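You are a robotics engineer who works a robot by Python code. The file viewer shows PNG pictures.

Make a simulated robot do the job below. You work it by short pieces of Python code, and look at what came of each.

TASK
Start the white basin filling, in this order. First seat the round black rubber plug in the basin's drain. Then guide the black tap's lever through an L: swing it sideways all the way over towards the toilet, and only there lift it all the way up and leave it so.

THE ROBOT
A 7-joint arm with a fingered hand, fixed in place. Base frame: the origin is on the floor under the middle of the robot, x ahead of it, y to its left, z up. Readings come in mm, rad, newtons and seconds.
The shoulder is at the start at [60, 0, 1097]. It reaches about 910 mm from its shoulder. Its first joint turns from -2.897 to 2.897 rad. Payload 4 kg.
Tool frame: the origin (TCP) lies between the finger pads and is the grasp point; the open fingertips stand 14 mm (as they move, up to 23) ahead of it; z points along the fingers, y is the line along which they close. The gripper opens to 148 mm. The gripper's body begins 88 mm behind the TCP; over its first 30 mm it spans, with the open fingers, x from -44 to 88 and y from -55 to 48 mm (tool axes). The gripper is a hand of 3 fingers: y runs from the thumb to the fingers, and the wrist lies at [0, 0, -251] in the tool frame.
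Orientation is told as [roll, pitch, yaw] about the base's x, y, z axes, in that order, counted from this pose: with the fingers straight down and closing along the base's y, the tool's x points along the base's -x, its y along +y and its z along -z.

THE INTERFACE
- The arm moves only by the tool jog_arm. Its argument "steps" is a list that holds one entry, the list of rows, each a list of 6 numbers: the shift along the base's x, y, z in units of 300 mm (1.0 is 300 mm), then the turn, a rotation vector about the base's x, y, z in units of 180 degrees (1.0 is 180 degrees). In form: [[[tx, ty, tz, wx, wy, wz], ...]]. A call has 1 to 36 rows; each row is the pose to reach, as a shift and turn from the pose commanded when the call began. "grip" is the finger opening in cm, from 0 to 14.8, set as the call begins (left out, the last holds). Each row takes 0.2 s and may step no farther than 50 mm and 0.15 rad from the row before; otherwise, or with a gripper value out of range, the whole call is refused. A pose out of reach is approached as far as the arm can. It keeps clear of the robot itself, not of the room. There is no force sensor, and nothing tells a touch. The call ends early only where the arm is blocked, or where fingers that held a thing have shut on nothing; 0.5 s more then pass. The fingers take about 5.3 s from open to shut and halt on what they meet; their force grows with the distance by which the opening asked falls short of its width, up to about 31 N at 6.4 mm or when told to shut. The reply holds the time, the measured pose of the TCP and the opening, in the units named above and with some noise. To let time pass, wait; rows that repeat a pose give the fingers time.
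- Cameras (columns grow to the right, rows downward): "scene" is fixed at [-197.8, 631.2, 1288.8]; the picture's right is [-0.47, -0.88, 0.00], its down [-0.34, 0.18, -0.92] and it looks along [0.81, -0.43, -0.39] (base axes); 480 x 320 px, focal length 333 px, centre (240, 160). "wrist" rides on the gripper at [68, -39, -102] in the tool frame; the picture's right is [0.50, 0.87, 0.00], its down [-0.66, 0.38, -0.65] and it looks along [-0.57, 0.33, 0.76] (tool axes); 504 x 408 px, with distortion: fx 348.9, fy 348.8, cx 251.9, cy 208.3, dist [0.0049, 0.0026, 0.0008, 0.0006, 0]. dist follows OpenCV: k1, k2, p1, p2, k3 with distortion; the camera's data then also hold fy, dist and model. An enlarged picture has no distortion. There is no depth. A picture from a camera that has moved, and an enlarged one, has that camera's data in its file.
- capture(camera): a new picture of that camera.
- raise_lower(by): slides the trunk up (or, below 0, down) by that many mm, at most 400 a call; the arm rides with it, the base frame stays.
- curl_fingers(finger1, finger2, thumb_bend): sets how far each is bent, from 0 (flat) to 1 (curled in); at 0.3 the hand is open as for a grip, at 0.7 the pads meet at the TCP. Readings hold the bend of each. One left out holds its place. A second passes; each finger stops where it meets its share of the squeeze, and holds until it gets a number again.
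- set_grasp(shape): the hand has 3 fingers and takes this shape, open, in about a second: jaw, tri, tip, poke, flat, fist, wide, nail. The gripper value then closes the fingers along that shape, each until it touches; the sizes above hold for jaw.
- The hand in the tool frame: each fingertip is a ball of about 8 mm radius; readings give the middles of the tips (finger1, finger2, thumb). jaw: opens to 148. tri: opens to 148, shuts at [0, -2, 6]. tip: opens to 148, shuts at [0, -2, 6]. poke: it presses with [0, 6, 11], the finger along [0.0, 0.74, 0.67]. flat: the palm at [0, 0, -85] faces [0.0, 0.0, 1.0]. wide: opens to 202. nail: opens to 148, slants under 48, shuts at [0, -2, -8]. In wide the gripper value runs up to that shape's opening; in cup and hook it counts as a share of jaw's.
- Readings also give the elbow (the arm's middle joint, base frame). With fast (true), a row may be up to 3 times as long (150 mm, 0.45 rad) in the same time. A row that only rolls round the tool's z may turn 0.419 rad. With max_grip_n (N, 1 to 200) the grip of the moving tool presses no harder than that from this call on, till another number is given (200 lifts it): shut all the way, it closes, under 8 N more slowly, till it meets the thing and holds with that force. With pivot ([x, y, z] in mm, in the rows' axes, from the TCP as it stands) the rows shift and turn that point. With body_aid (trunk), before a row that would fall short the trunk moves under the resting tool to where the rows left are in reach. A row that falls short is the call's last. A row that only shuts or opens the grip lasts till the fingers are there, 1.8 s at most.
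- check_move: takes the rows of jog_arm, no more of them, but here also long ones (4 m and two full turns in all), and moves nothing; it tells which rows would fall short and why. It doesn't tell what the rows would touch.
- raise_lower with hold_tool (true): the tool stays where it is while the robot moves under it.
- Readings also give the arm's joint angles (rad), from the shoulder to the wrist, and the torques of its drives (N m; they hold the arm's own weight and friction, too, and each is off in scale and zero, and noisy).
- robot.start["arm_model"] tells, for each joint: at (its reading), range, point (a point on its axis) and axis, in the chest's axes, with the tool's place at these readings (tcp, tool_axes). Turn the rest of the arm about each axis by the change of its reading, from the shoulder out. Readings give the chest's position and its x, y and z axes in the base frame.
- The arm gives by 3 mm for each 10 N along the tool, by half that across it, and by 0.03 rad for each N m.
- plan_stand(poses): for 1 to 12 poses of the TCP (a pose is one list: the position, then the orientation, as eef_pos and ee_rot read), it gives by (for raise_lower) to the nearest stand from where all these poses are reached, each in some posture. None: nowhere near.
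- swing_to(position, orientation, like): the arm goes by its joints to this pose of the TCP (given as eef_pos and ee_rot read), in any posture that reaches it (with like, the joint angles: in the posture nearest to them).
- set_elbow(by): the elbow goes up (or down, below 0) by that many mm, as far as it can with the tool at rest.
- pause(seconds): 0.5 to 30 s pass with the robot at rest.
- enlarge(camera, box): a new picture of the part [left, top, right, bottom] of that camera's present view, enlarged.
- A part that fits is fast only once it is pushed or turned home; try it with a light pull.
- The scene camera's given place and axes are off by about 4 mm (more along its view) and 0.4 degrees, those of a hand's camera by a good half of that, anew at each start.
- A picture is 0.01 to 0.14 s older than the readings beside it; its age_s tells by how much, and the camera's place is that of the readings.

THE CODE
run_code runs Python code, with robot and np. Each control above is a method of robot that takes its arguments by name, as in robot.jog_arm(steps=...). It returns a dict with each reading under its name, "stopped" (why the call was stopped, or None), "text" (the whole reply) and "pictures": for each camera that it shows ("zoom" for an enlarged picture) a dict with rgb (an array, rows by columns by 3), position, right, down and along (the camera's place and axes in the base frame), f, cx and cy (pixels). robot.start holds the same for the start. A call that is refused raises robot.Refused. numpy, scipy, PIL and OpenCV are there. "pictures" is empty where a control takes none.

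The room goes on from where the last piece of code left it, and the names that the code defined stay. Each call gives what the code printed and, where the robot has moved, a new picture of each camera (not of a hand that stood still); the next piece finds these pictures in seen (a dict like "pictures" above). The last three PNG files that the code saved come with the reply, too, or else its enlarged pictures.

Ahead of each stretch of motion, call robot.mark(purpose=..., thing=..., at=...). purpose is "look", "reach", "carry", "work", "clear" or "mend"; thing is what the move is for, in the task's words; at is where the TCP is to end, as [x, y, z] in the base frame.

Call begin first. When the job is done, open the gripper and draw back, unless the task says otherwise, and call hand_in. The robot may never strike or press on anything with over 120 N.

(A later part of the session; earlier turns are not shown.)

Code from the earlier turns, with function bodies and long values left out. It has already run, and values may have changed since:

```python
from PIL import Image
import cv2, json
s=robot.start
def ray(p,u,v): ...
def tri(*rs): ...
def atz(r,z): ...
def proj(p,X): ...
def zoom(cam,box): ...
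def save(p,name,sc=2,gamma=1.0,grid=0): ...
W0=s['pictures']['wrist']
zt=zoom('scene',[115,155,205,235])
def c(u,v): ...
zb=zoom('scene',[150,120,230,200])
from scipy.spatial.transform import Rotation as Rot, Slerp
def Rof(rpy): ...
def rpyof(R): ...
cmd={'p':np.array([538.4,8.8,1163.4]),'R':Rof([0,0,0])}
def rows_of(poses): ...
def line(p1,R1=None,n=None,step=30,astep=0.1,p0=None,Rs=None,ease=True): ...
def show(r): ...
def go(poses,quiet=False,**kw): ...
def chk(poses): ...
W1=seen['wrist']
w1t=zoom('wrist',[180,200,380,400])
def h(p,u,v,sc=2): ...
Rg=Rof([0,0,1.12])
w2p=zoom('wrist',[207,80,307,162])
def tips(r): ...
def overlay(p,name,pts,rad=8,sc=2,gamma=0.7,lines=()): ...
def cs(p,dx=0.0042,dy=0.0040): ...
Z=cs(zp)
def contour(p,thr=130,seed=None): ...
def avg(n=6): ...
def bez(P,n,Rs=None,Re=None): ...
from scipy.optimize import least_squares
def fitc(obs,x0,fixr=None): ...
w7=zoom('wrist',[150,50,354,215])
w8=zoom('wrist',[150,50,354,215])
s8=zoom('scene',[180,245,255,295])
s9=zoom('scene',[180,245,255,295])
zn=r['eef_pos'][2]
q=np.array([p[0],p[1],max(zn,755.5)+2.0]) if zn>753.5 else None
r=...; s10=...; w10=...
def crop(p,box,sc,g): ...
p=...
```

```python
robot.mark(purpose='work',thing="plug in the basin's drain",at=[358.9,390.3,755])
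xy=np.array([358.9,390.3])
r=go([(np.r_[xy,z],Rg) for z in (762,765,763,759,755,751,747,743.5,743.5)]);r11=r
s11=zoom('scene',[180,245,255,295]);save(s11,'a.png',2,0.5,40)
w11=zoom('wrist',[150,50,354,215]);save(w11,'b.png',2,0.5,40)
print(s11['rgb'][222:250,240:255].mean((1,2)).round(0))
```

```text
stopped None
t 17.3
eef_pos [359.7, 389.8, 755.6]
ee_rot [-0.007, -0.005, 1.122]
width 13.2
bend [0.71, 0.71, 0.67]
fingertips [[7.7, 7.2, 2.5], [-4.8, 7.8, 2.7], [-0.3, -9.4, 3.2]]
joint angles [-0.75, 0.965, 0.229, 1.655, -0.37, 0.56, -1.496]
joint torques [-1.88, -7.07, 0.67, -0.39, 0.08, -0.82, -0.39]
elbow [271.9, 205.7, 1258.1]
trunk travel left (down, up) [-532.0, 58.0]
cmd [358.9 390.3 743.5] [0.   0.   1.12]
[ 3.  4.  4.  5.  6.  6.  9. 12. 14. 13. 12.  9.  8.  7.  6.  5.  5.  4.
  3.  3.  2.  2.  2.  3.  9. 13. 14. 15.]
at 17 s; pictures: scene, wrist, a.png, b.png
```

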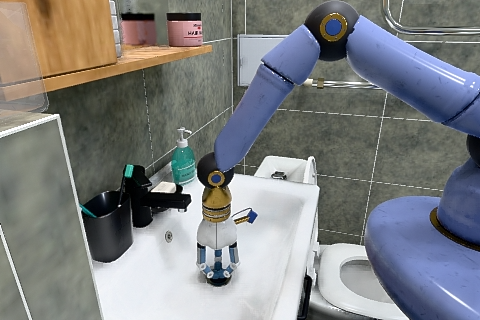

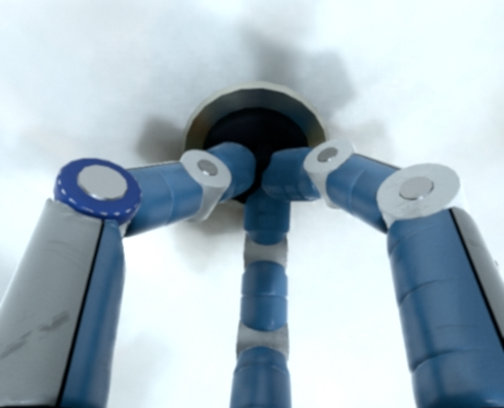

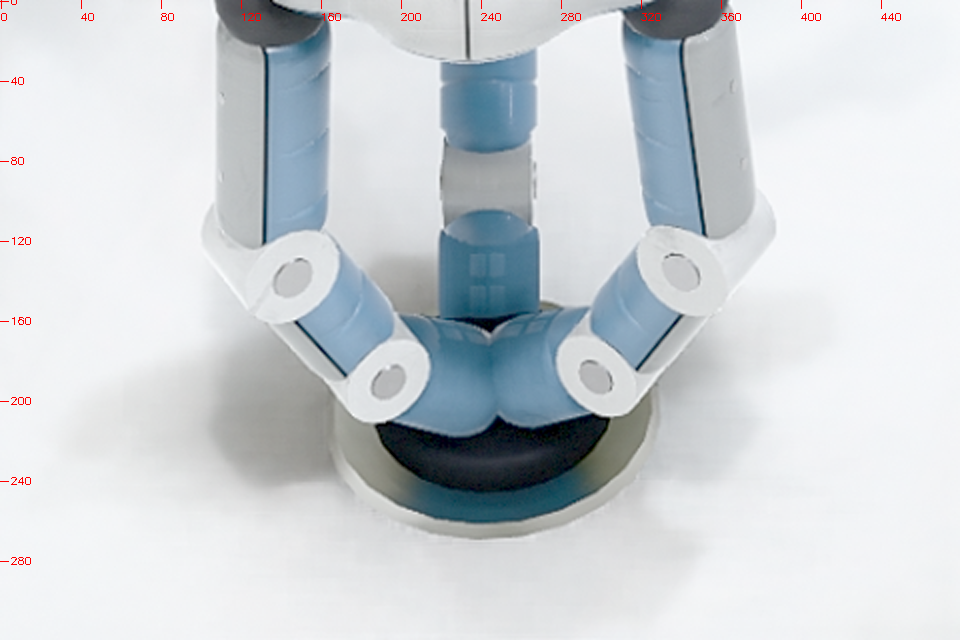

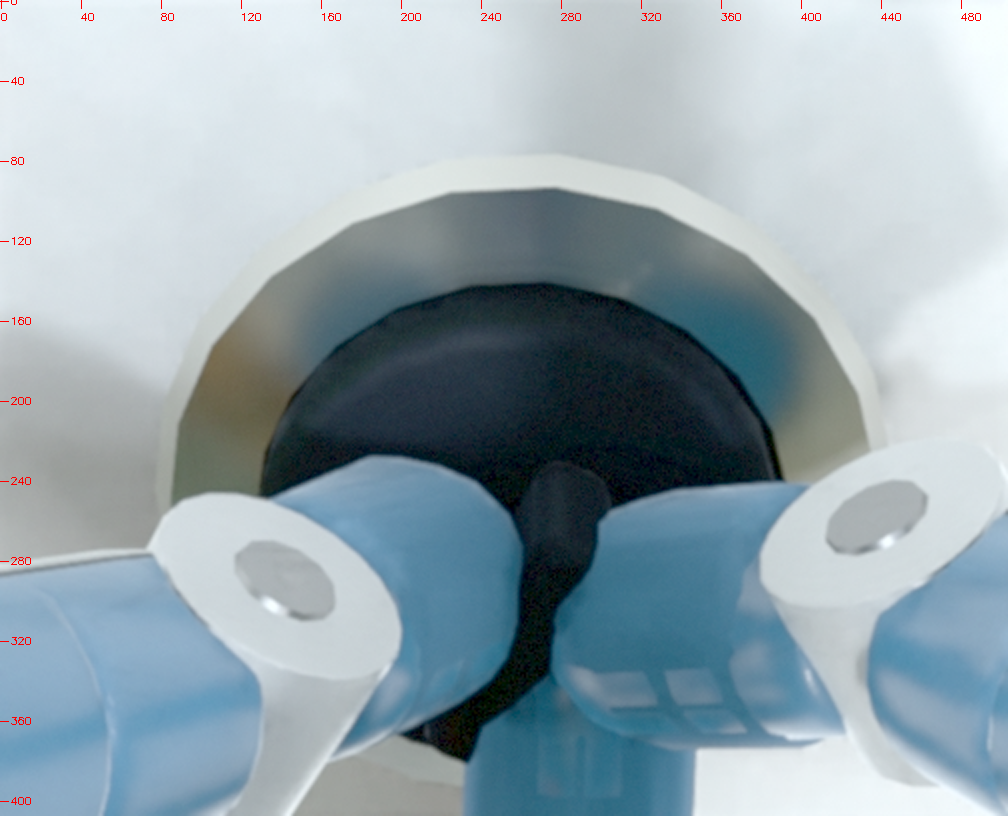

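```python
r=go([(np.r_[xy+[0.5,0],z],Rg) for z in (749,754,756.8)]);r12=r
s12=zoom('scene',[180,245,255,295])
w12=zoom('wrist',[150,50,354,215])
print(s12['rgb'][222:250,240:255].mean((1,2)).round(0))
Image.fromarray(np.vstack([crop(p,(160,180,335,275),4,0.6) for p in (s11,s12)])).save('a.png')
Image.fromarray(np.vstack([crop(p,(100,110,400,260),3,0.6) for p in (w11,w12)])).save('b.png')
```

```text
stopped None
t 18.3
eef_pos [359.6, 390.7, 758.1]
ee_rot [0.002, -0.002, 1.125]
width 12.4
bend [0.71, 0.71, 0.67]
fingertips [[7.3, 6.2, 2.1], [-4.4, 7.1, 2.8], [0.4, -10.2, 4.6]]
joint angles [-0.738, 0.956, 0.241, 1.656, -0.365, 0.572, -1.504]
joint torques [-0.13, -20.18, 1.58, -4.21, 0.0, 0.07, -0.37]
elbow [272.8, 207.8, 1259.9]
trunk travel left (down, up) [-532.0, 58.0]
cmd [359.4 390.3 756.8] [0.   0.   1.12]
[ 6.  7. 10. 13. 13. 12.  9.  8.  7.  6.  6.  6.  6.  6.  6.  5.  5.  4.
  4.  4.  3.  1.  1.  1.  3.  5.  7.  8.]
at 18 s; pictures: scene, wrist, a.png, b.png
```

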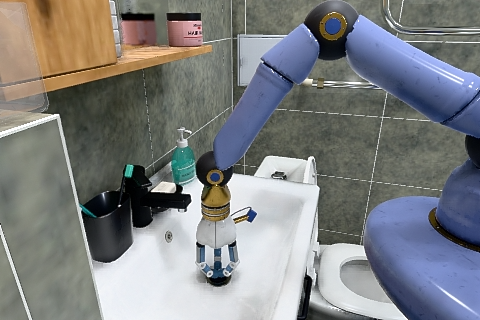

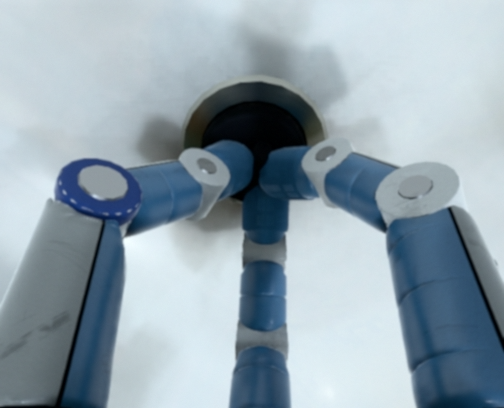

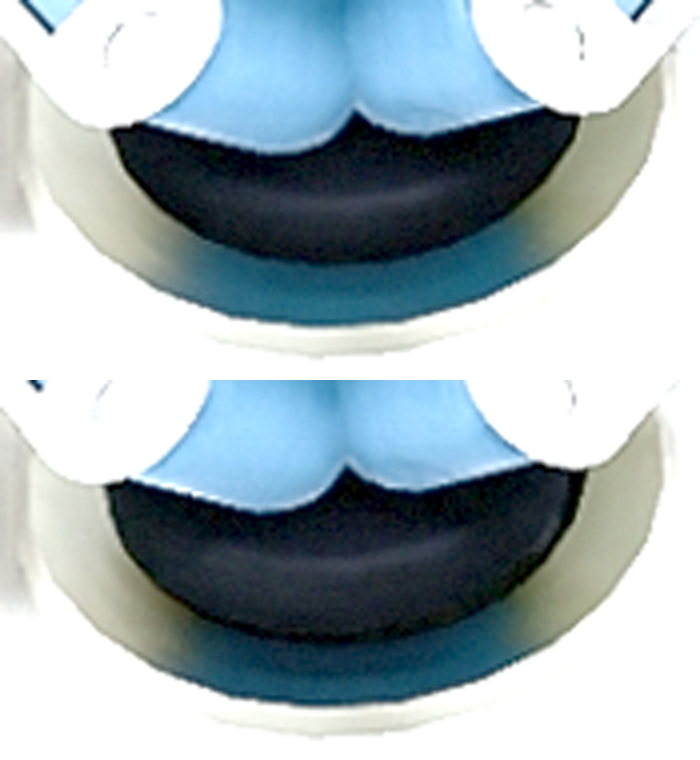

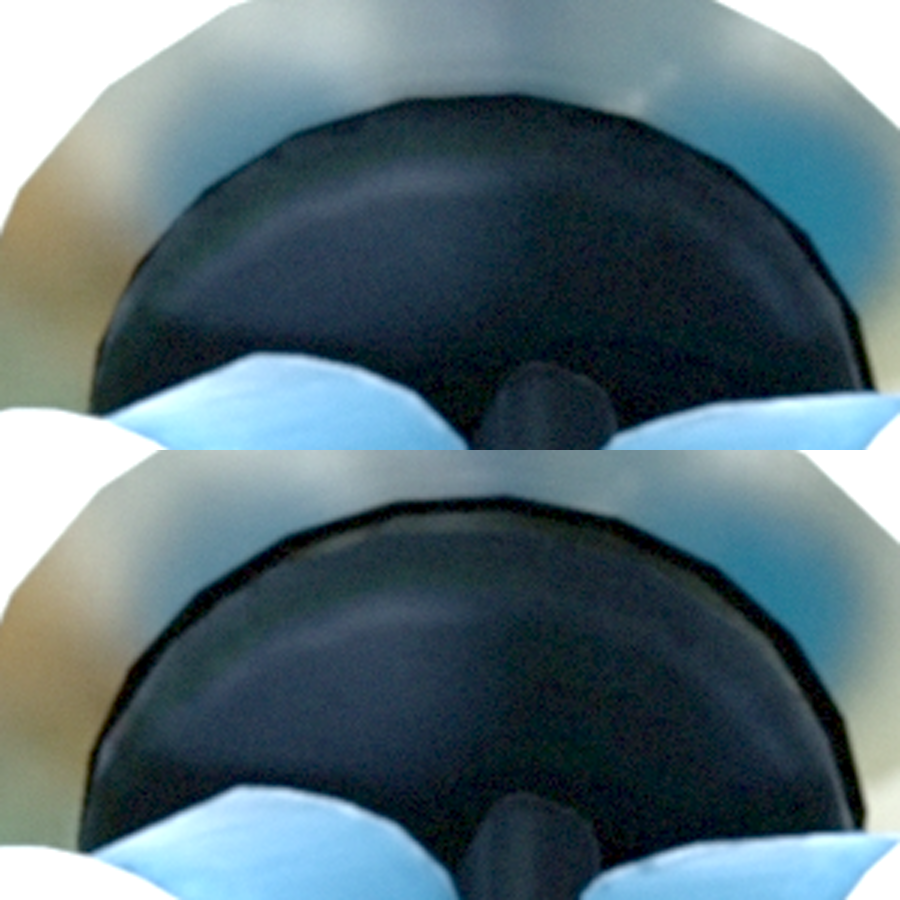

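```python
xy2=np.array([358.9,390.1])
r=go([(np.r_[xy2,z],Rg) for z in (753,749,754.3)],quiet=True)
robot.mark(purpose='clear',thing='round black rubber plug',at=[359,390,756])
r=go([(np.r_[xy2,z],Rg) for z in (754.6,755,755.5,756)],grip=3.2)
s13=zoom('scene',[180,245,255,295]);save(s13,'a.png',2,0.5,40)
w13=zoom('wrist',[150,50,354,215]);save(w13,'b.png',2,0.5,40)
T=cs(zt)
print('spout',tri(h(T,722,315),h(w1t,547,253)),tri(h(T,671,371),h(w1t,642,300)))
print('lever tip',tri(h(T,412,224),h(w1t,618,634)),tri(h(T,329,246),h(w1t,628,675)),tri(h(T,416,244),h(w1t,616,608)))
print('cap',tri(h(T,275,115),h(w1t,278,688)))
print('side wall',atz(ray(W1,368,351),857),atz(ray(W1,465,303),857),'e-brush',atz(h(w1t,780,490),857),'cup base',atz(h(w1t,610,337),857),atz(h(w1t,675,378),857))
for z in (950,965,980): print(z,[atz(c(*uv),z) for uv in ((392,590),(330,574),(245,625),(290,652),(350,628))],[atz(h(w1t,*uv),z) for uv in ((755,700),(600,768),(660,650))])
```

```text
stopped None
t 21.2
eef_pos [359.4, 391.4, 757.8]
ee_rot [0.004, -0.002, 1.124]
width 29.5
bend [0.64, 0.64, 0.62]
fingertips [[15.7, 9.5, 4.0], [-17.5, 10.0, 4.8], [0.3, -20.2, 4.7]]
joint angles [-0.738, 0.96, 0.243, 1.656, -0.367, 0.569, -1.503]
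joint torques [-0.48, -18.2, 0.79, -3.38, -0.19, 0.24, -0.36]
elbow [275.1, 207.0, 1260.8]
trunk travel left (down, up) [-532.0, 58.0]
cmd [358.9 390.1 756. ] [0.   0.   1.12]
spout (array([416.1, 425.6, 935. ]), [0.1, 0.1]) (array([395.8, 447.2, 933.6]), [0.3, 0.3])
lever tip (array([410.1, 506.4, 983.8]), [1.1, 1.1]) (array([408.5, 527.4, 983.7]), [0.9, 0.9]) (array([409.9, 505.9, 978. ]), [1.3, 1.3])
cap (array([493.8, 522.8, 983.4]), [1.0, 1.0])
side wall [306.  763.3 857. ] [180.8 641.3 857. ] e-brush [342.4 662.6 857. ] cup base [399.6 562.6 857. ] [379.1 588.  857. ]
950 [array([447.3, 548.1, 950. ]), array([492.1, 582.6, 950. ]), array([444.3, 641.9, 950. ]), array([396.2, 619.7, 950. ]), array([408.4, 582.1, 950. ])] [array([369.8, 620.6, 950. ]), array([418.1, 662.6, 950. ]), array([397.1, 584.7, 950. ])]
965 [array([418.8, 551.7, 965. ]), array([461.5, 584.7, 965. ]), array([415.9, 641.4, 965. ]), array([369.9, 620.2, 965. ]), array([381.6, 584.3, 965. ])] [array([373.3, 586.2, 965. ]), array([417.8, 624.9, 965. ]), array([398.5, 553.1, 965. ])]
980 [array([390.2, 555.4, 980. ]), array([431. , 586.9, 980. ]), array([387.4, 640.9, 980. ]), array([343.6, 620.8, 980. ]), array([354.8, 586.5, 980. ])] [array([376.8, 551.8, 980. ]), array([417.6, 587.3, 980. ]), array([399.8, 521.5, 980. ])]
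at 21 s; pictures: scene, wrist, a.png, b.png
```

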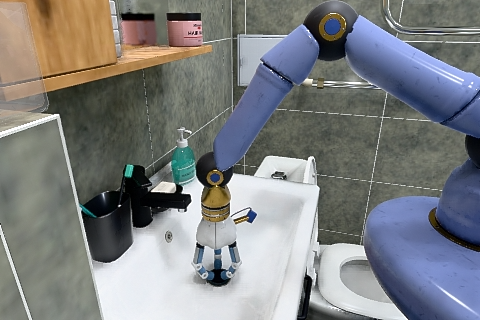

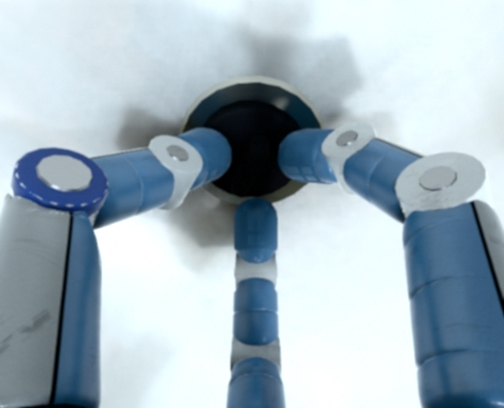

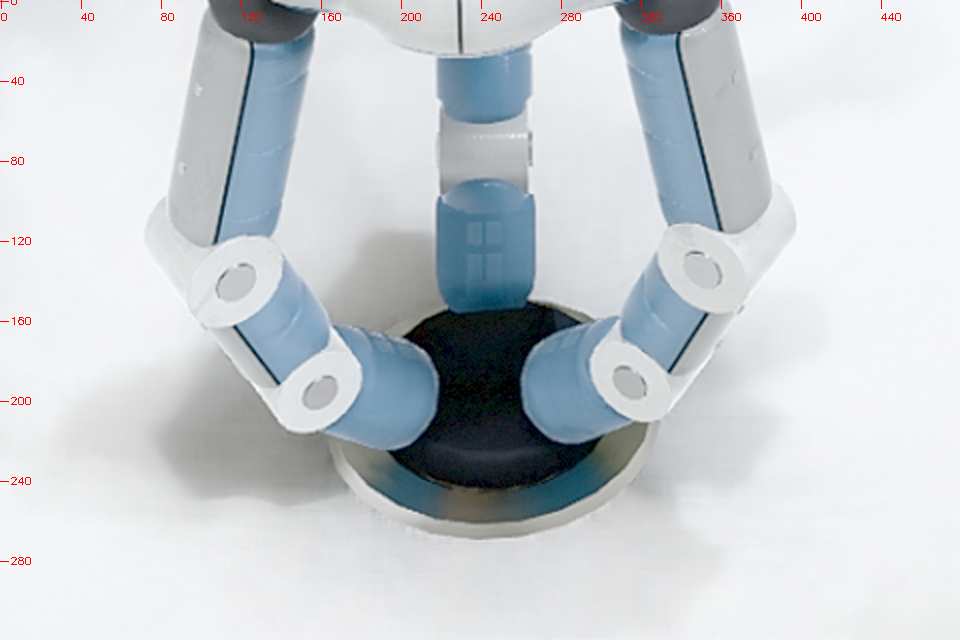

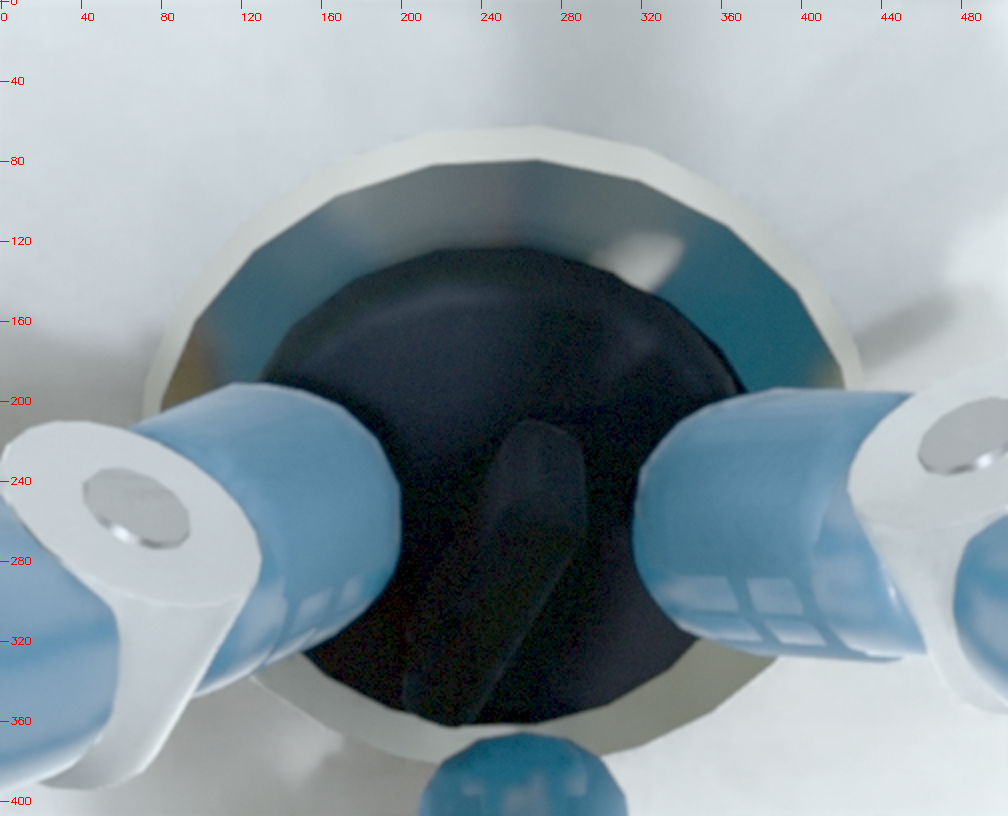

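```python
def Rh(heading,down):
    hd,dn=np.radians([heading,down])
    z=np.array([np.cos(hd)*np.cos(dn),np.sin(hd)*np.cos(dn),-np.sin(dn)])
    x=np.array([np.sin(hd),-np.cos(hd),0]);return np.c_[x,np.cross(z,x),z]
print(np.round(Rh(np.degrees(1.12)-90,90)-Rg,3))
robot.mark(purpose='clear',thing='round black rubber plug',at=[332,374,850])
p=cmd['p'].copy()
path=[(p+[0,0,5],Rg),(p+[-1,-0.5,16],Rg)]+line([332,374,850],Rh(-20,79),n=4,p0=p+[-1,-0.5,16],Rs=Rg,ease=False)
r=go(path)
s14=zoom('scene',[180,245,255,295]);save(s14,'a.png',2,0.5,40)
AX=np.array([493.8,522.8,0])
def lev(hd,r_=70,z=978): return np.array([AX[0]-r_*np.cos(np.radians(hd)),AX[1]-r_*np.sin(np.radians(hd)),z])
chk([(np.array([325,430,960.]),Rh(5,45)),(np.array([365,497,992.]),Rh(20,15))]+[(lev(a),Rh(a+15-a*0.2,15)) for a in (4,25,45,70,90,105)]+[(lev(90,55,1012),Rh(87,30))])
```

```text
[[ 0. -0.  0.]
 [-0. -0. -0.]
 [ 0. -0.  0.]]
stopped None
t 22.9
eef_pos [330.7, 374.5, 850.8]
ee_rot [-0.191, -0.003, 1.223]
width 31.6
bend [0.61, 0.61, 0.61]
fingertips [[20.9, 11.6, 6.4], [-21.1, 11.8, 6.1], [0.7, -23.7, 5.8]]
joint angles [-0.942, 0.663, 0.127, 1.871, -0.461, 0.627, -1.375]
joint torques [-0.1, -16.5, 0.65, -4.85, -0.14, 0.25, -0.46]
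elbow [196.2, 193.1, 1337.7]
trunk travel left (down, up) [-532.0, 58.0]
cmd [332. 374. 850.] [-0.192  0.     1.222]
would fall short: row 5, 6, 7, 8, 9 (row 5: joint 5 at its end (1 is at the shoulder); short by 11.0 mm and 0.14 rad; another posture of the arm reaches the last pose; with body_aid the robot looks for a place from which the rows are in reach)
fingertips at the last pose, as now bent (base frame): [[515.0, 466.0, 999.0], [473.0, 468.0, 999.0], [495.0, 485.0, 1030.0]]
at 23 s; pictures: scene, wrist, a.png
```

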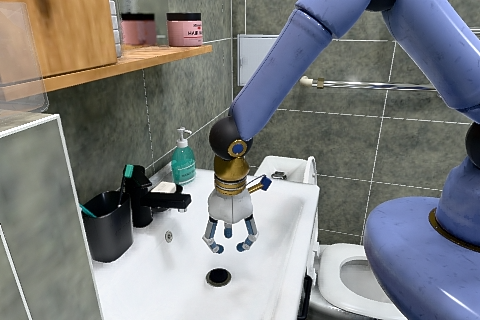

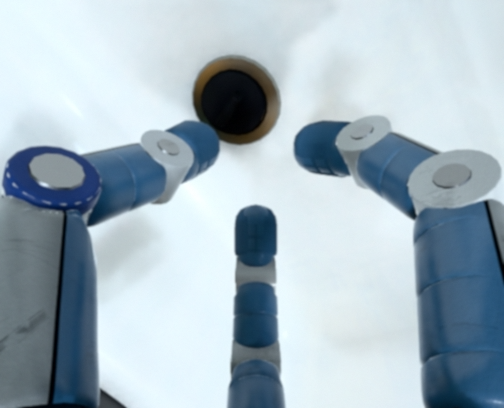

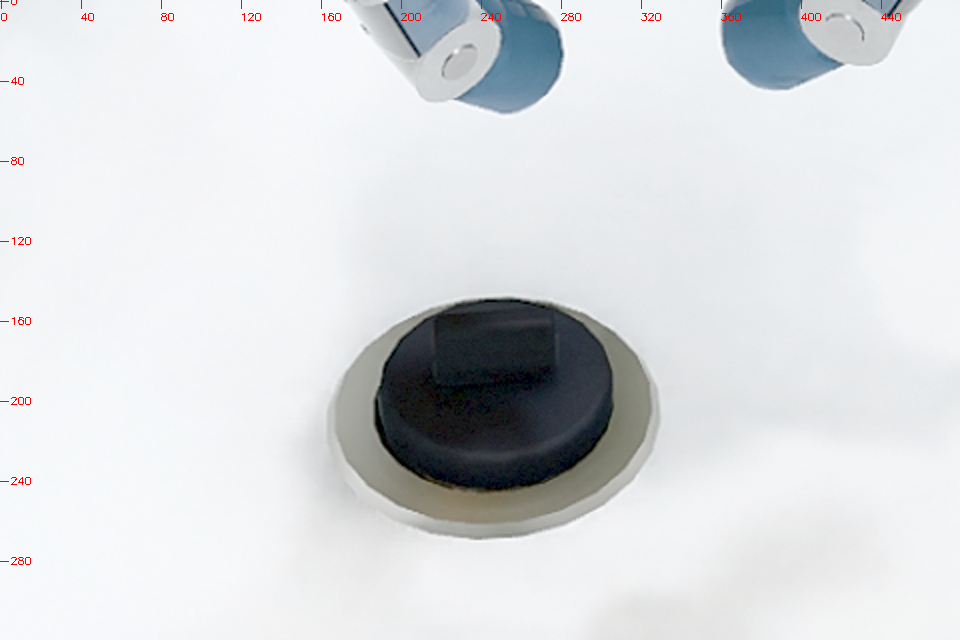

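```python
r14=r
w14=zoom('wrist',[180,50,295,150]);save(w14,'a.png',2,0.42,40)
s14b=zoom('scene',[195,262,243,294]);save(s14b,'b.png',2,0.42,40)
print(s14b['f'],w14['f'])
Image.fromarray(np.vstack([crop(p,(160,140,335,275),4,0.6) for p in (s11,s13,s14)])).save('c.png')
```

```text
3330.1 1425.0
at 23 s; pictures: a.png, b.png, c.png
```

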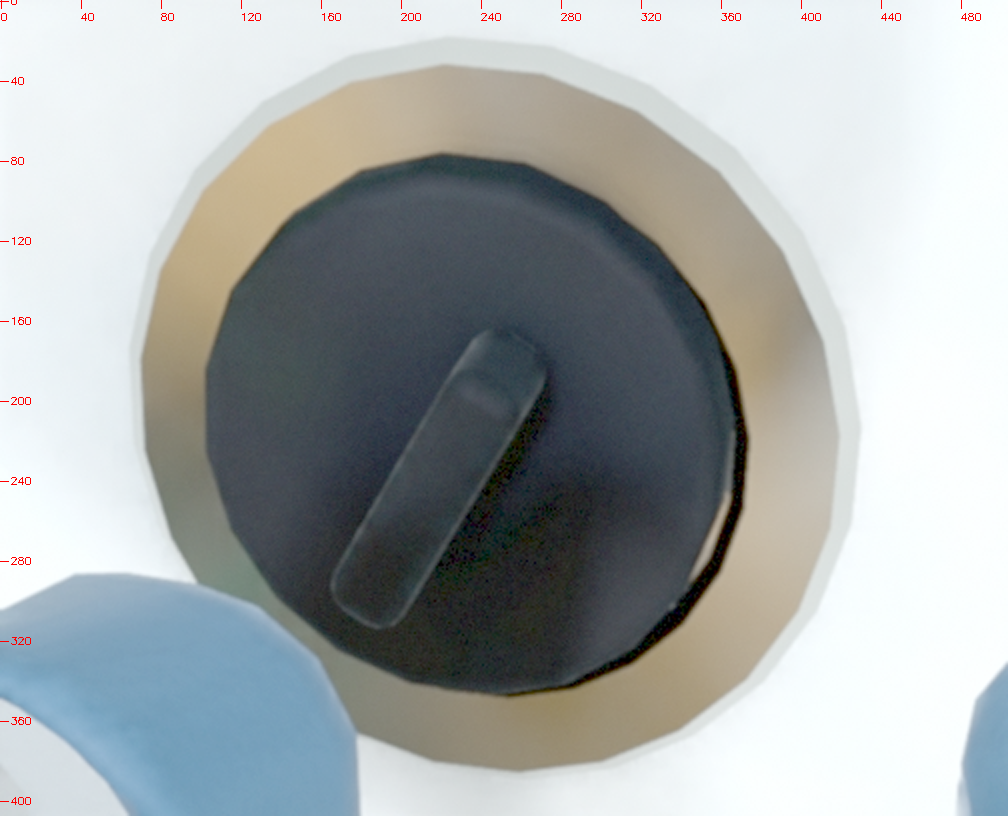

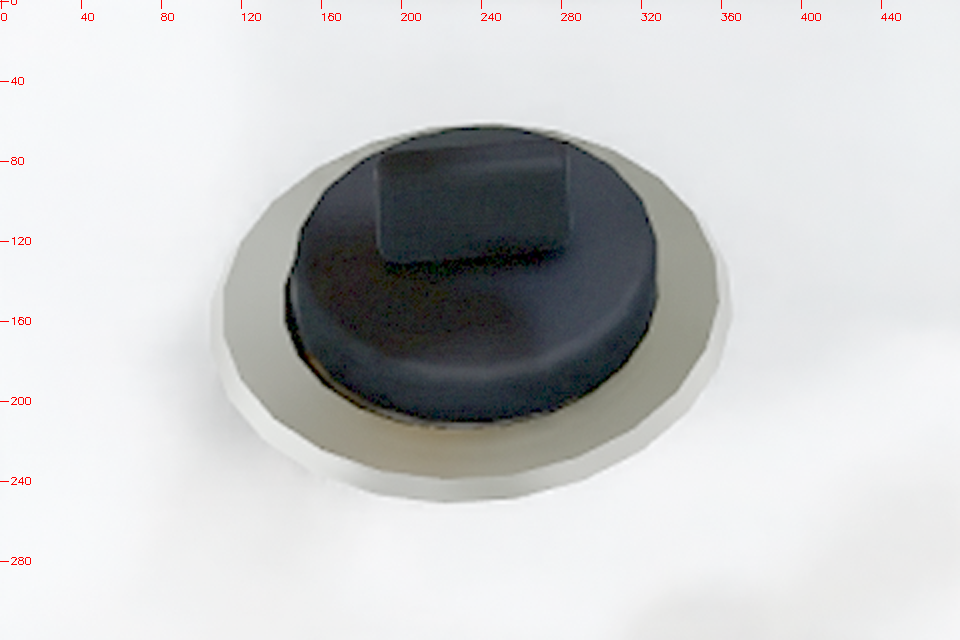

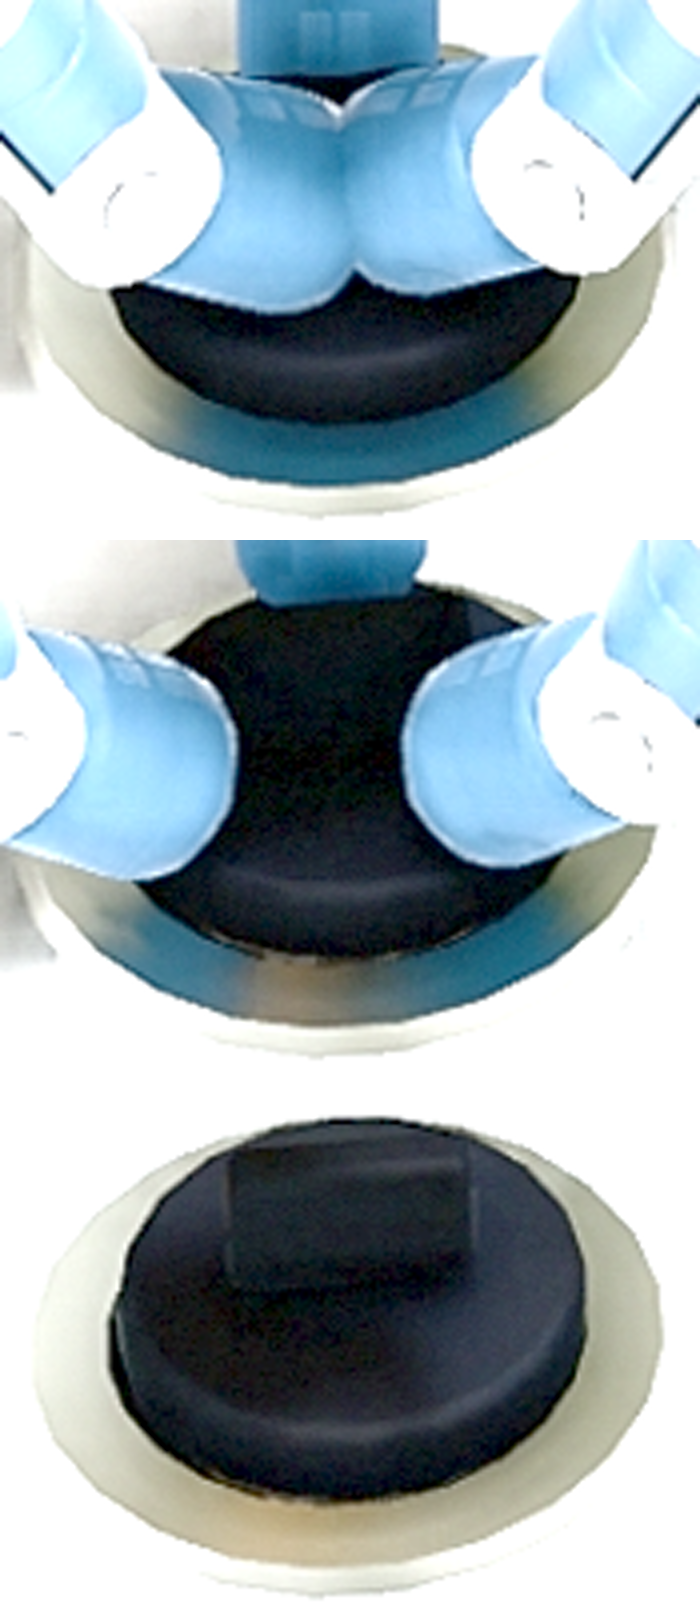

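```python
B=cs(s14b)
ring=fitc([(w14,[(141,361),(160,271),(204,190),(270,125),(353,82),(446,64),(543,74),(638,111),(720,171),(783,251),(823,342),(839,436),(831,530),(799,614),(746,680),(680,729),(603,760),(519,771),(433,760)]),
 (B,[(223,315),(720,290),(465,478),(255,394),(675,392),(330,450)])],[358,390,738,29]);print('ring',ring)
print('tab near',tri(h(B,563,148),h(w14,487,390)),'far',tri(h(B,381,159),h(w14,360,618)))
print('tab base',tri(h(B,572,238),h(w14,540,362)))
print('plug bottom',fitc([(w14,[(734,432),(729,490),(712,540),(690,585)]),(B,[(312,352),(350,394),(400,416),(460,424),(540,413),(605,378)])],[358,390,736,21],fixr=20.8))
print('plug top',fitc([(w14,[(232,293),(206,368),(207,450),(231,528),(278,598),(340,651),(413,683),(493,692)]),(B,[(302,228),(335,180),(395,143),(480,127),(570,145),(630,187),(655,240)])],[358,390,742,21],fixr=20.8))
print('plug top on floor',fitc([(w2p,[(168,380),(170,485),(205,577),(268,653),(349,707),(443,736),(543,738),(640,716),(724,666),(791,596),(834,507),(846,408)]),(Z,[(245,135),(262,107),(352,79),(410,92),(440,116),(452,145)])],[449,380,742,21],fixr=20.8))
```

```text
ring (array([359.62, 388.53, 735.62,  28.71]), np.float64(0.43))
tab near (array([357.4, 377.6, 754.3]), [0.3, 0.3]) far (array([364.4, 397.2, 755.2]), [0.5, 0.5])
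tab base (array([355. , 378.2, 743.4]), [0.1, 0.1])
plug bottom (array([360.24, 388.14, 735.26,  20.8 ]), np.float64(0.23))
plug top (array([361.02, 387.48, 740.45,  20.77]), np.float64(0.36))
plug top on floor (array([449.3 , 379.43, 741.75,  20.77]), np.float64(1.27))
at 23 s; pictures: none, as the robot has not moved
```

```python
M=s['arm_model'];q0=np.array(M['at']);PT=np.array(M['point']);AXS=np.array(M['axis']);AXS/=np.linalg.norm(AXS,axis=1)[:,None];RG=np.array(M['range'])
CH=np.array(r['chest position'])
def fk(q,full=False):
    R=np.eye(3);t=np.zeros(3);pts=[]
    for i in range(7):
        pts.append(R@PT[i]+t+CH)
        Ri=Rot.from_rotvec(AXS[i]*(q[i]-q0[i])).as_matrix()
        t=R@(PT[i]-Ri@PT[i])+t;R=R@Ri
    P=R@np.array(M['tcp'])+t+CH;RR=R@np.array(M['tool_axes']).T
    return (P,RR,np.array(pts)) if full else (P,RR)
print(fk(r['joint angles'])[0],r['eef_pos'])
def ik(p,R,qs,w=2.0):
    def f(q):
        P,RR=fk(q);return np.r_[P-p,300*Rot.from_matrix(RR@R.T).as_rotvec(),w*(q-qs)]
    o=least_squares(f,np.clip(qs,RG[:,0]+.01,RG[:,1]-.01),bounds=(RG[:,0],RG[:,1]));return o.x,np.linalg.norm(o.fun[:6])
qn=np.array(r['joint angles'])
for dn in (15,25):
    print('down',dn)
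    for a in (4,25,45,70,90,105):
        q,e=ik(lev(a),Rh(a+18-a*0.25,dn),np.array([-0.8,0.3,0.1,1.9,(45-a)/40,-0.7,-1.5-(45-a)/50]))
        print(a,q.round(2),round(e,1),fk(q,1)[2][[3,5]].round())
    for p,R in (([330,400,930],Rh(30,50)),([340,440,970],Rh(35,35)),([365,490,995],Rh(25,dn))):
        q,e=ik(np.array(p,float),R,np.array([-1,0.3,0.1,1.9,0.6,-0.5,-2]));print(p,q.round(2),round(e,1))
```

```text
[331.62744513 373.48508438 851.06681955] [330.7, 374.5, 850.8]
down 15
4 [-2.06  1.26 -1.15  1.85  1.21 -0.22 -3.  ] 0.2 [[ -65.  302. 1185.]
 [ 198.  431. 1043.]]
25 [-1.52  0.76 -0.5   2.09  0.5  -0.84 -3.  ] 0.0 [[  89.  255. 1318.]
 [ 236.  348. 1043.]]
45 [-1.24  0.71 -0.41  2.18 -0.06 -1.01 -2.85] 0.0 [[ 154.  227. 1331.]
 [ 294.  283. 1043.]]
70 [-0.94  0.75 -0.4   2.05 -0.69 -1.16 -2.68] 0.0 [[ 221.  198. 1320.]
 [ 389.  229. 1043.]]
90 [-0.64  0.82 -0.22  1.8  -1.14 -1.19 -2.57] 0.0 [[ 282.  156. 1300.]
 [ 475.  212. 1043.]]
105 [-0.41  0.93  0.02  1.52 -1.52 -1.17 -2.42] 0.1 [[ 327.  117. 1269.]
 [ 540.  215. 1043.]]
[330, 400, 930] [-1.95  0.58 -0.89  2.27  0.19 -0.07 -2.58] 0.1
[340, 440, 970] [-1.95  0.57 -0.83  2.28  0.58 -0.37 -3.  ] 0.1
[365, 490, 995] [-2.18  1.03 -1.04  2.07  1.08 -0.42 -3.  ] 0.1
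down 25
4 [-2.04  1.18 -1.19  1.82  0.74 -0.   -2.62] 0.1 [[ -54.  298. 1211.]
 [ 212.  436. 1084.]]
25 [-1.56  0.69 -0.58  2.05  0.45 -0.55 -3.  ] 0.1 [[  82.  238. 1337.]
 [ 248.  357. 1084.]]
45 [-1.26  0.62 -0.44  2.13 -0.18 -0.72 -2.78] 0.0 [[ 143.  206. 1353.]
 [ 304.  295. 1084.]]
70 [-0.93  0.65 -0.37  2.02 -0.85 -0.9  -2.56] 0.0 [[ 208.  179. 1344.]
 [ 394.  243. 1084.]]
90 [-0.64  0.74 -0.19  1.77 -1.32 -0.98 -2.42] 0.0 [[ 268.  147. 1321.]
 [ 476.  226. 1084.]]
105 [-0.42  0.86  0.04  1.51 -1.69 -1.02 -2.26] 0.0 [[ 314.  116. 1290.]
 [ 539.  230. 1084.]]
[330, 400, 930] [-1.95  0.58 -0.89  2.27  0.19 -0.07 -2.58] 0.1
[340, 440, 970] [-1.95  0.57 -0.83  2.28  0.58 -0.37 -3.  ] 0.1
[365, 490, 995] [-2.23  1.07 -1.22  2.05  0.45 -0.09 -2.39] 0.1
at 23 s; pictures: none, as the robot has not moved
```

```python
for dn in (48,52,56):
    print('down',dn);q=qn.copy()
    for p,R in (([340,400,950],Rh(-8,68)),([385,480,1010],Rh(4,dn))):
        q,e=ik(np.array(p,float),R,q);print(p,q.round(2),round(e,1))
    for a in (4,15,25,35,45,55,70,80,90,105):
        q,e=ik(lev(a,70,983),Rh(a+8-a*0.12,dn),q)
        print(a,q.round(2),round(e,1),fk(q,1)[2][[3,5]].round())
    chk([(np.array([340,400,950.]),Rh(-8,68)),(np.array([385,480,1010.]),Rh(4,dn))]+[(lev(a,70,983),Rh(a+8-a*0.12,dn)) for a in range(4,106,5)]+[(lev(90,58,1015),Rh(87,dn))])
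# wall: tile line seen by both cameras
def plane(r1_,r2_): n=np.cross(r1_[1],r2_[1]);n/=np.linalg.norm(n);return n,n@r1_[0]
n1,d1=plane(ray(W0,70,320),ray(W0,430,264));n2,d2=plane(h(cs(zb),128,392),h(cs(zb),660,3))
dr=np.cross(n1,n2);dr/=np.linalg.norm(dr);X=np.linalg.solve(np.array([n1,n2,[1,-1,0]]),[d1,d2,0]);print('tile line',dr,X)
sh=zoom('scene',[90,0,230,90]);save(sh,'a.png',2,0.8,40)
```

```text
down 48
[340, 400, 950] [-1.05  0.5   0.12  1.83 -0.61  0.81 -1.43] 0.0
[385, 480, 1010] [-1.24  0.57  0.01  1.64 -0.95  0.86 -1.34] 0.0
4 [-1.17  0.69  0.02  1.52 -0.99  0.74 -1.46] 0.0 [[ 155.  224. 1333.]
 [ 260.  484. 1169.]]
15 [-1.12  0.61  0.01  1.67 -1.09  0.55 -1.51] 0.0 [[ 156.  200. 1353.]
 [ 270.  444. 1169.]]
25 [-1.07  0.55  0.    1.78 -1.17  0.39 -1.57] 0.0 [[ 160.  182. 1365.]
 [ 285.  409. 1169.]]
35 [-0.99  0.51  0.    1.85 -1.24  0.22 -1.67] 0.0 [[ 168.  165. 1373.]
 [ 306.  378. 1169.]]
45 [-0.82  0.5   0.12  1.88 -1.25  0.11 -1.86] 0.0 [[ 188.  143. 1376.]
 [ 331.  350. 1169.]]
55 [-0.44  0.54  0.49  1.88 -1.18  0.11 -2.21] 0.1 [[ 235.  101. 1369.]
 [ 361.  326. 1169.]]
70 [ 0.02  0.8   1.01  1.8  -1.05  0.29 -2.82] 0.1 [[ 315.   27. 1318.]
 [ 411.  300. 1169.]]
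80 [ 0.19  1.2   1.43  1.71 -1.31  0.66 -3.  ] 0.1 [[ 377.  -25. 1215.]
 [ 448.  290. 1169.]]
90 [ 0.21  1.45  1.65  1.73 -1.57  0.9  -3.  ] 37.6 [[ 394.  -33. 1140.]
 [ 443.  288. 1165.]]
105 [ 0.22  1.34  1.52  1.8  -1.57  0.71 -3.  ] 101.9 [[ 388.  -35. 1173.]
 [ 427.  287. 1149.]]
would fall short: row 20, 21, 22, 23, 24 (row 20: joint 7 at its end (1 is at the shoulder); short by 9.0 mm and 0.122 rad; another posture of the arm reaches the last pose; with body_aid the robot looks for a place from which the rows are in reach)
fingertips at the last pose, as now bent (base frame): [[515.0, 459.0, 1003.0], [473.0, 461.0, 1003.0], [495.0, 487.0, 1027.0]]
down 52
[340, 400, 950] [-1.05  0.5   0.12  1.83 -0.61  0.81 -1.43] 0.0
[385, 480, 1010] [-1.19  0.57  0.05  1.6  -0.86  0.87 -1.44] 0.0
4 [-1.11  0.7   0.07  1.47 -0.89  0.77 -1.58] 0.0 [[ 165.  220. 1332.]
 [ 273.  487. 1181.]]
15 [-1.05  0.62  0.08  1.62 -0.95  0.59 -1.68] 0.0 [[ 168.  196. 1351.]
 [ 282.  449. 1181.]]
25 [-0.97  0.56  0.11  1.72 -0.99  0.45 -1.8 ] 0.0 [[ 175.  176. 1363.]
 [ 297.  416. 1181.]]
35 [-0.84  0.53  0.18  1.79 -0.99  0.32 -1.98] 0.0 [[ 188.  155. 1370.]
 [ 316.  386. 1181.]]
45 [-0.64  0.53  0.35  1.82 -0.95  0.25 -2.23] 0.0 [[ 212.  129. 1371.]
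 [ 340.  359. 1181.]]
55 [-0.37  0.58  0.61  1.82 -0.9   0.25 -2.53] 0.0 [[ 249.   95. 1362.]
 [ 368.  337. 1181.]]
70 [-0.04  0.77  0.96  1.74 -0.84  0.37 -2.99] 0.0 [[ 308.   41. 1324.]
 [ 416.  313. 1181.]]
80 [ 0.16  1.26  1.51  1.65 -1.36  0.83 -3.  ] 0.2 [[ 383.  -15. 1197.]
 [ 450.  303. 1180.]]
90 [ 0.17  1.46  1.69  1.69 -1.57  1.   -3.  ] 39.5 [[ 396.  -20. 1138.]
 [ 443.  300. 1176.]]
105 [ 0.19  1.36  1.57  1.77 -1.57  0.83 -3.  ] 103.6 [[ 390.  -25. 1169.]
 [ 424.  299. 1161.]]
would fall short: row 19, 20, 21, 22, 23, 24 (row 19: joint 7 at its end (1 is at the shoulder); short by 3.0 mm and 0.052 rad; another posture of the arm reaches the last pose; with body_aid the robot looks for a place from which the rows are in reach)
fingertips at the last pose, as now bent (base frame): [[515.0, 458.0, 1004.0], [473.0, 460.0, 1004.0], [495.0, 488.0, 1026.0]]
down 56
[340, 400, 950] [-1.05  0.5   0.12  1.83 -0.61  0.81 -1.43] 0.0
[385, 480, 1010] [-1.13  0.57  0.09  1.57 -0.78  0.89 -1.54] 0.0
4 [-1.06  0.71  0.11  1.42 -0.8   0.8  -1.7 ] 0.0 [[ 176.  217. 1330.]
 [ 287.  490. 1191.]]
15 [-0.99  0.63  0.15  1.56 -0.83  0.65 -1.82] 0.0 [[ 180.  193. 1348.]
 [ 296.  454. 1191.]]
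25 [-0.89  0.58  0.2   1.66 -0.84  0.52 -1.97] 0.0 [[ 189.  172. 1359.]
 [ 309.  423. 1191.]]
35 [-0.76  0.55  0.29  1.72 -0.82  0.42 -2.17] 0.0 [[ 203.  150. 1365.]
 [ 327.  395. 1191.]]
45 [-0.57  0.56  0.44  1.75 -0.78  0.37 -2.42] 0.0 [[ 225.  125. 1365.]
 [ 350.  370. 1191.]]
55 [-0.36  0.61  0.63  1.75 -0.74  0.36 -2.7 ] 0.0 [[ 254.   97. 1357.]
 [ 376.  349. 1191.]]
70 [-0.06  0.8   1.    1.68 -0.84  0.5  -3.  ] 0.0 [[ 314.   45. 1317.]
 [ 421.  326. 1191.]]
80 [ 0.12  1.35  1.61  1.6  -1.42  1.01 -3.  ] 0.4 [[ 390.   -2. 1173.]
 [ 453.  317. 1191.]]
90 [ 0.13  1.46  1.71  1.65 -1.57  1.1  -3.  ] 41.6 [[ 396.   -6. 1138.]
 [ 442.  313. 1186.]]
105 [ 0.15  1.37  1.6   1.74 -1.57  0.94 -3.  ] 105.3 [[ 391.  -13. 1166.]
 [ 421.  311. 1172.]]
would fall short: row 19, 20, 21, 22, 23, 24 (row 19: joint 7 at its end (1 is at the shoulder); short by 4.0 mm and 0.052 rad; another posture of the arm reaches the last pose; with body_aid the robot looks for a place from which the rows are in reach)
fingertips at the last pose, as now bent (base frame): [[515.0, 457.0, 1004.0], [473.0, 459.0, 1004.0], [495.0, 488.0, 1024.0]]
tile line [ 0.72776167 -0.68527704 -0.02753783] [539.81167184 539.81167184 931.98247882]
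at 23 s; pictures: scene, wrist, a.png
```

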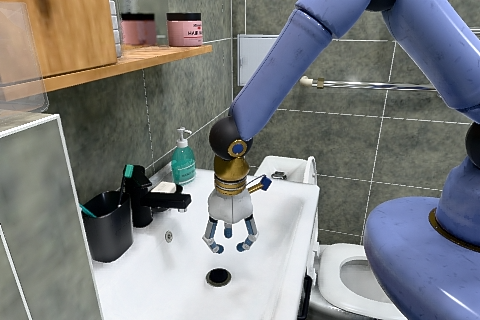

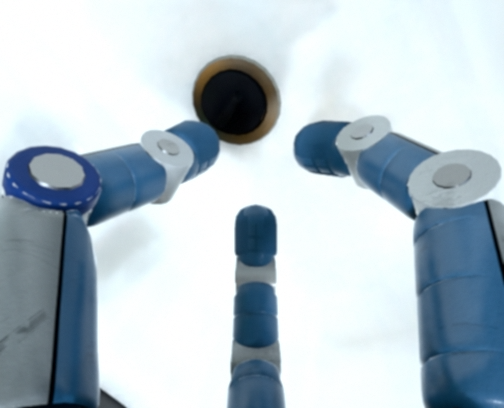

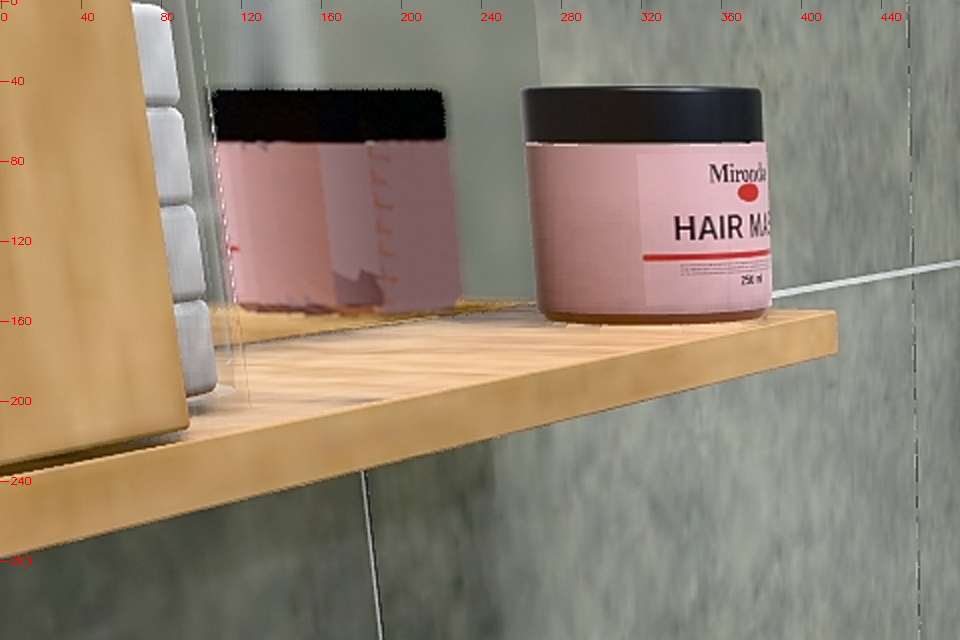

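```python
o,d=h(cs(sh),534,308);X=o+d*(1088-o[0]-o[1])/(d[0]+d[1]);print('shelf back',X)
F=atz(h(cs(sh),836,311),X[2]);F2=atz(h(cs(sh),0,478),X[2]);print(F,F2,F[0]+F[1],F2[0]+F2[1])
def Rr(hd,dn,roll=0): return Rh(hd,dn)@Rot.from_euler('z',roll,degrees=True).as_matrix()
for dn in (32,35,38,40,42,44,46):
    P=line([340,400,950],Rh(-8,64),n=5)+line([385,480,1010],Rh(8,dn),n=5,p0=[340,400,950],Rs=Rh(-8,64))+[(lev(a,68,982),Rh(a+6-a*0.1,dn)) for a in range(4,106,5)]+[(lev(104,58,1015),Rh(100,dn))]
    print(dn,robot.check_move(steps=[rows_of(P)])['text'].split('\n')[0][:200])
x=robot.check_move(steps=[rows_of(P)]);print(x.keys())
```

```text
shelf back [ 732.01254876  355.98745124 1222.43664948]
[ 661.7  256.9 1222.4] [ 322.5  591.5 1222.4] 918.6 914.0
32 every row is in reach
35 every row is in reach
38 every row is in reach
40 every row is in reach
42 every row is in reach
44 every row is in reach
46 every row is in reach
dict_keys(['stopped', 'text', 'every row is in reach', 'fingertips at the last pose, as now bent (base frame)', 'pictures'])
at 23 s; pictures: scene, wrist
```

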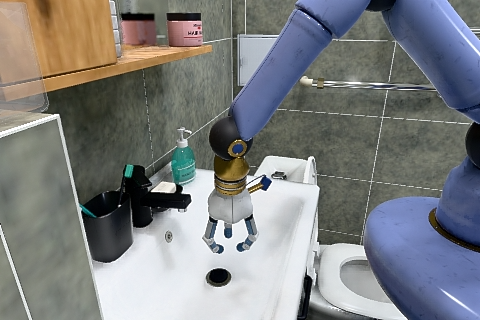

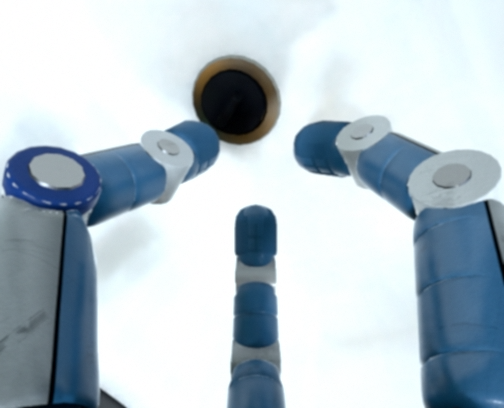

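```python
Rt=Rof(r14['ee_rot']);Wn=seen['wrist']
CAM={k:Rt.T@Wn[k] for k in('right','down','along')};CAM['position']=Rt.T@(Wn['position']-r14['eef_pos'])
def camat(p,R):
    q=dict(Wn);q.update({k:R@CAM[k] for k in('right','down','along')});q['position']=np.asarray(p)+R@CAM['position'];return q
o,d=h(T,230,130)
print([ (o+d*(x-o[0])/d[0]).round() for x in (380,400,420,440,460,480)])
hr=[o+d*(x-o[0])/d[0] for x in (390,480)]
cup=[(424,551,962),(468,584,962),(422,641,962),(375,620,962),(387,584,962),(424,551,962)]
lv=[(470,510,984),(410,506,984),(408,527,984),(470,532,984)]
cap=[AX+[24*np.cos(a),24*np.sin(a),984] for a in np.linspace(0,6.3,20)]
ims=[]
for p,R in (([345,430,990],Rh(8,52)),([360,470,1010],Rh(12,44)),([340,410,960],Rh(0,58)),([375,470,1005],Rh(5,55))):
    overlay(camat(p,R),'t.png',[],sc=1,lines=[hr,cup,lv,cap]);ims.append(np.array(Image.open('t.png')))
import os;os.remove('t.png')
Image.fromarray(np.vstack([np.hstack(ims[:2]),np.hstack(ims[2:])])).save('a.png')
sc_=zoom('scene',[70,155,190,270]);save(sc_,'b.png',3,0.45,40)
```

```text
[array([ 380.,  551., 1033.]), array([ 400.,  548., 1024.]), array([ 420.,  546., 1015.]), array([ 440.,  543., 1006.]), array([460., 540., 998.]), array([480., 537., 989.])]
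at 23 s; pictures: a.png, b.png
```

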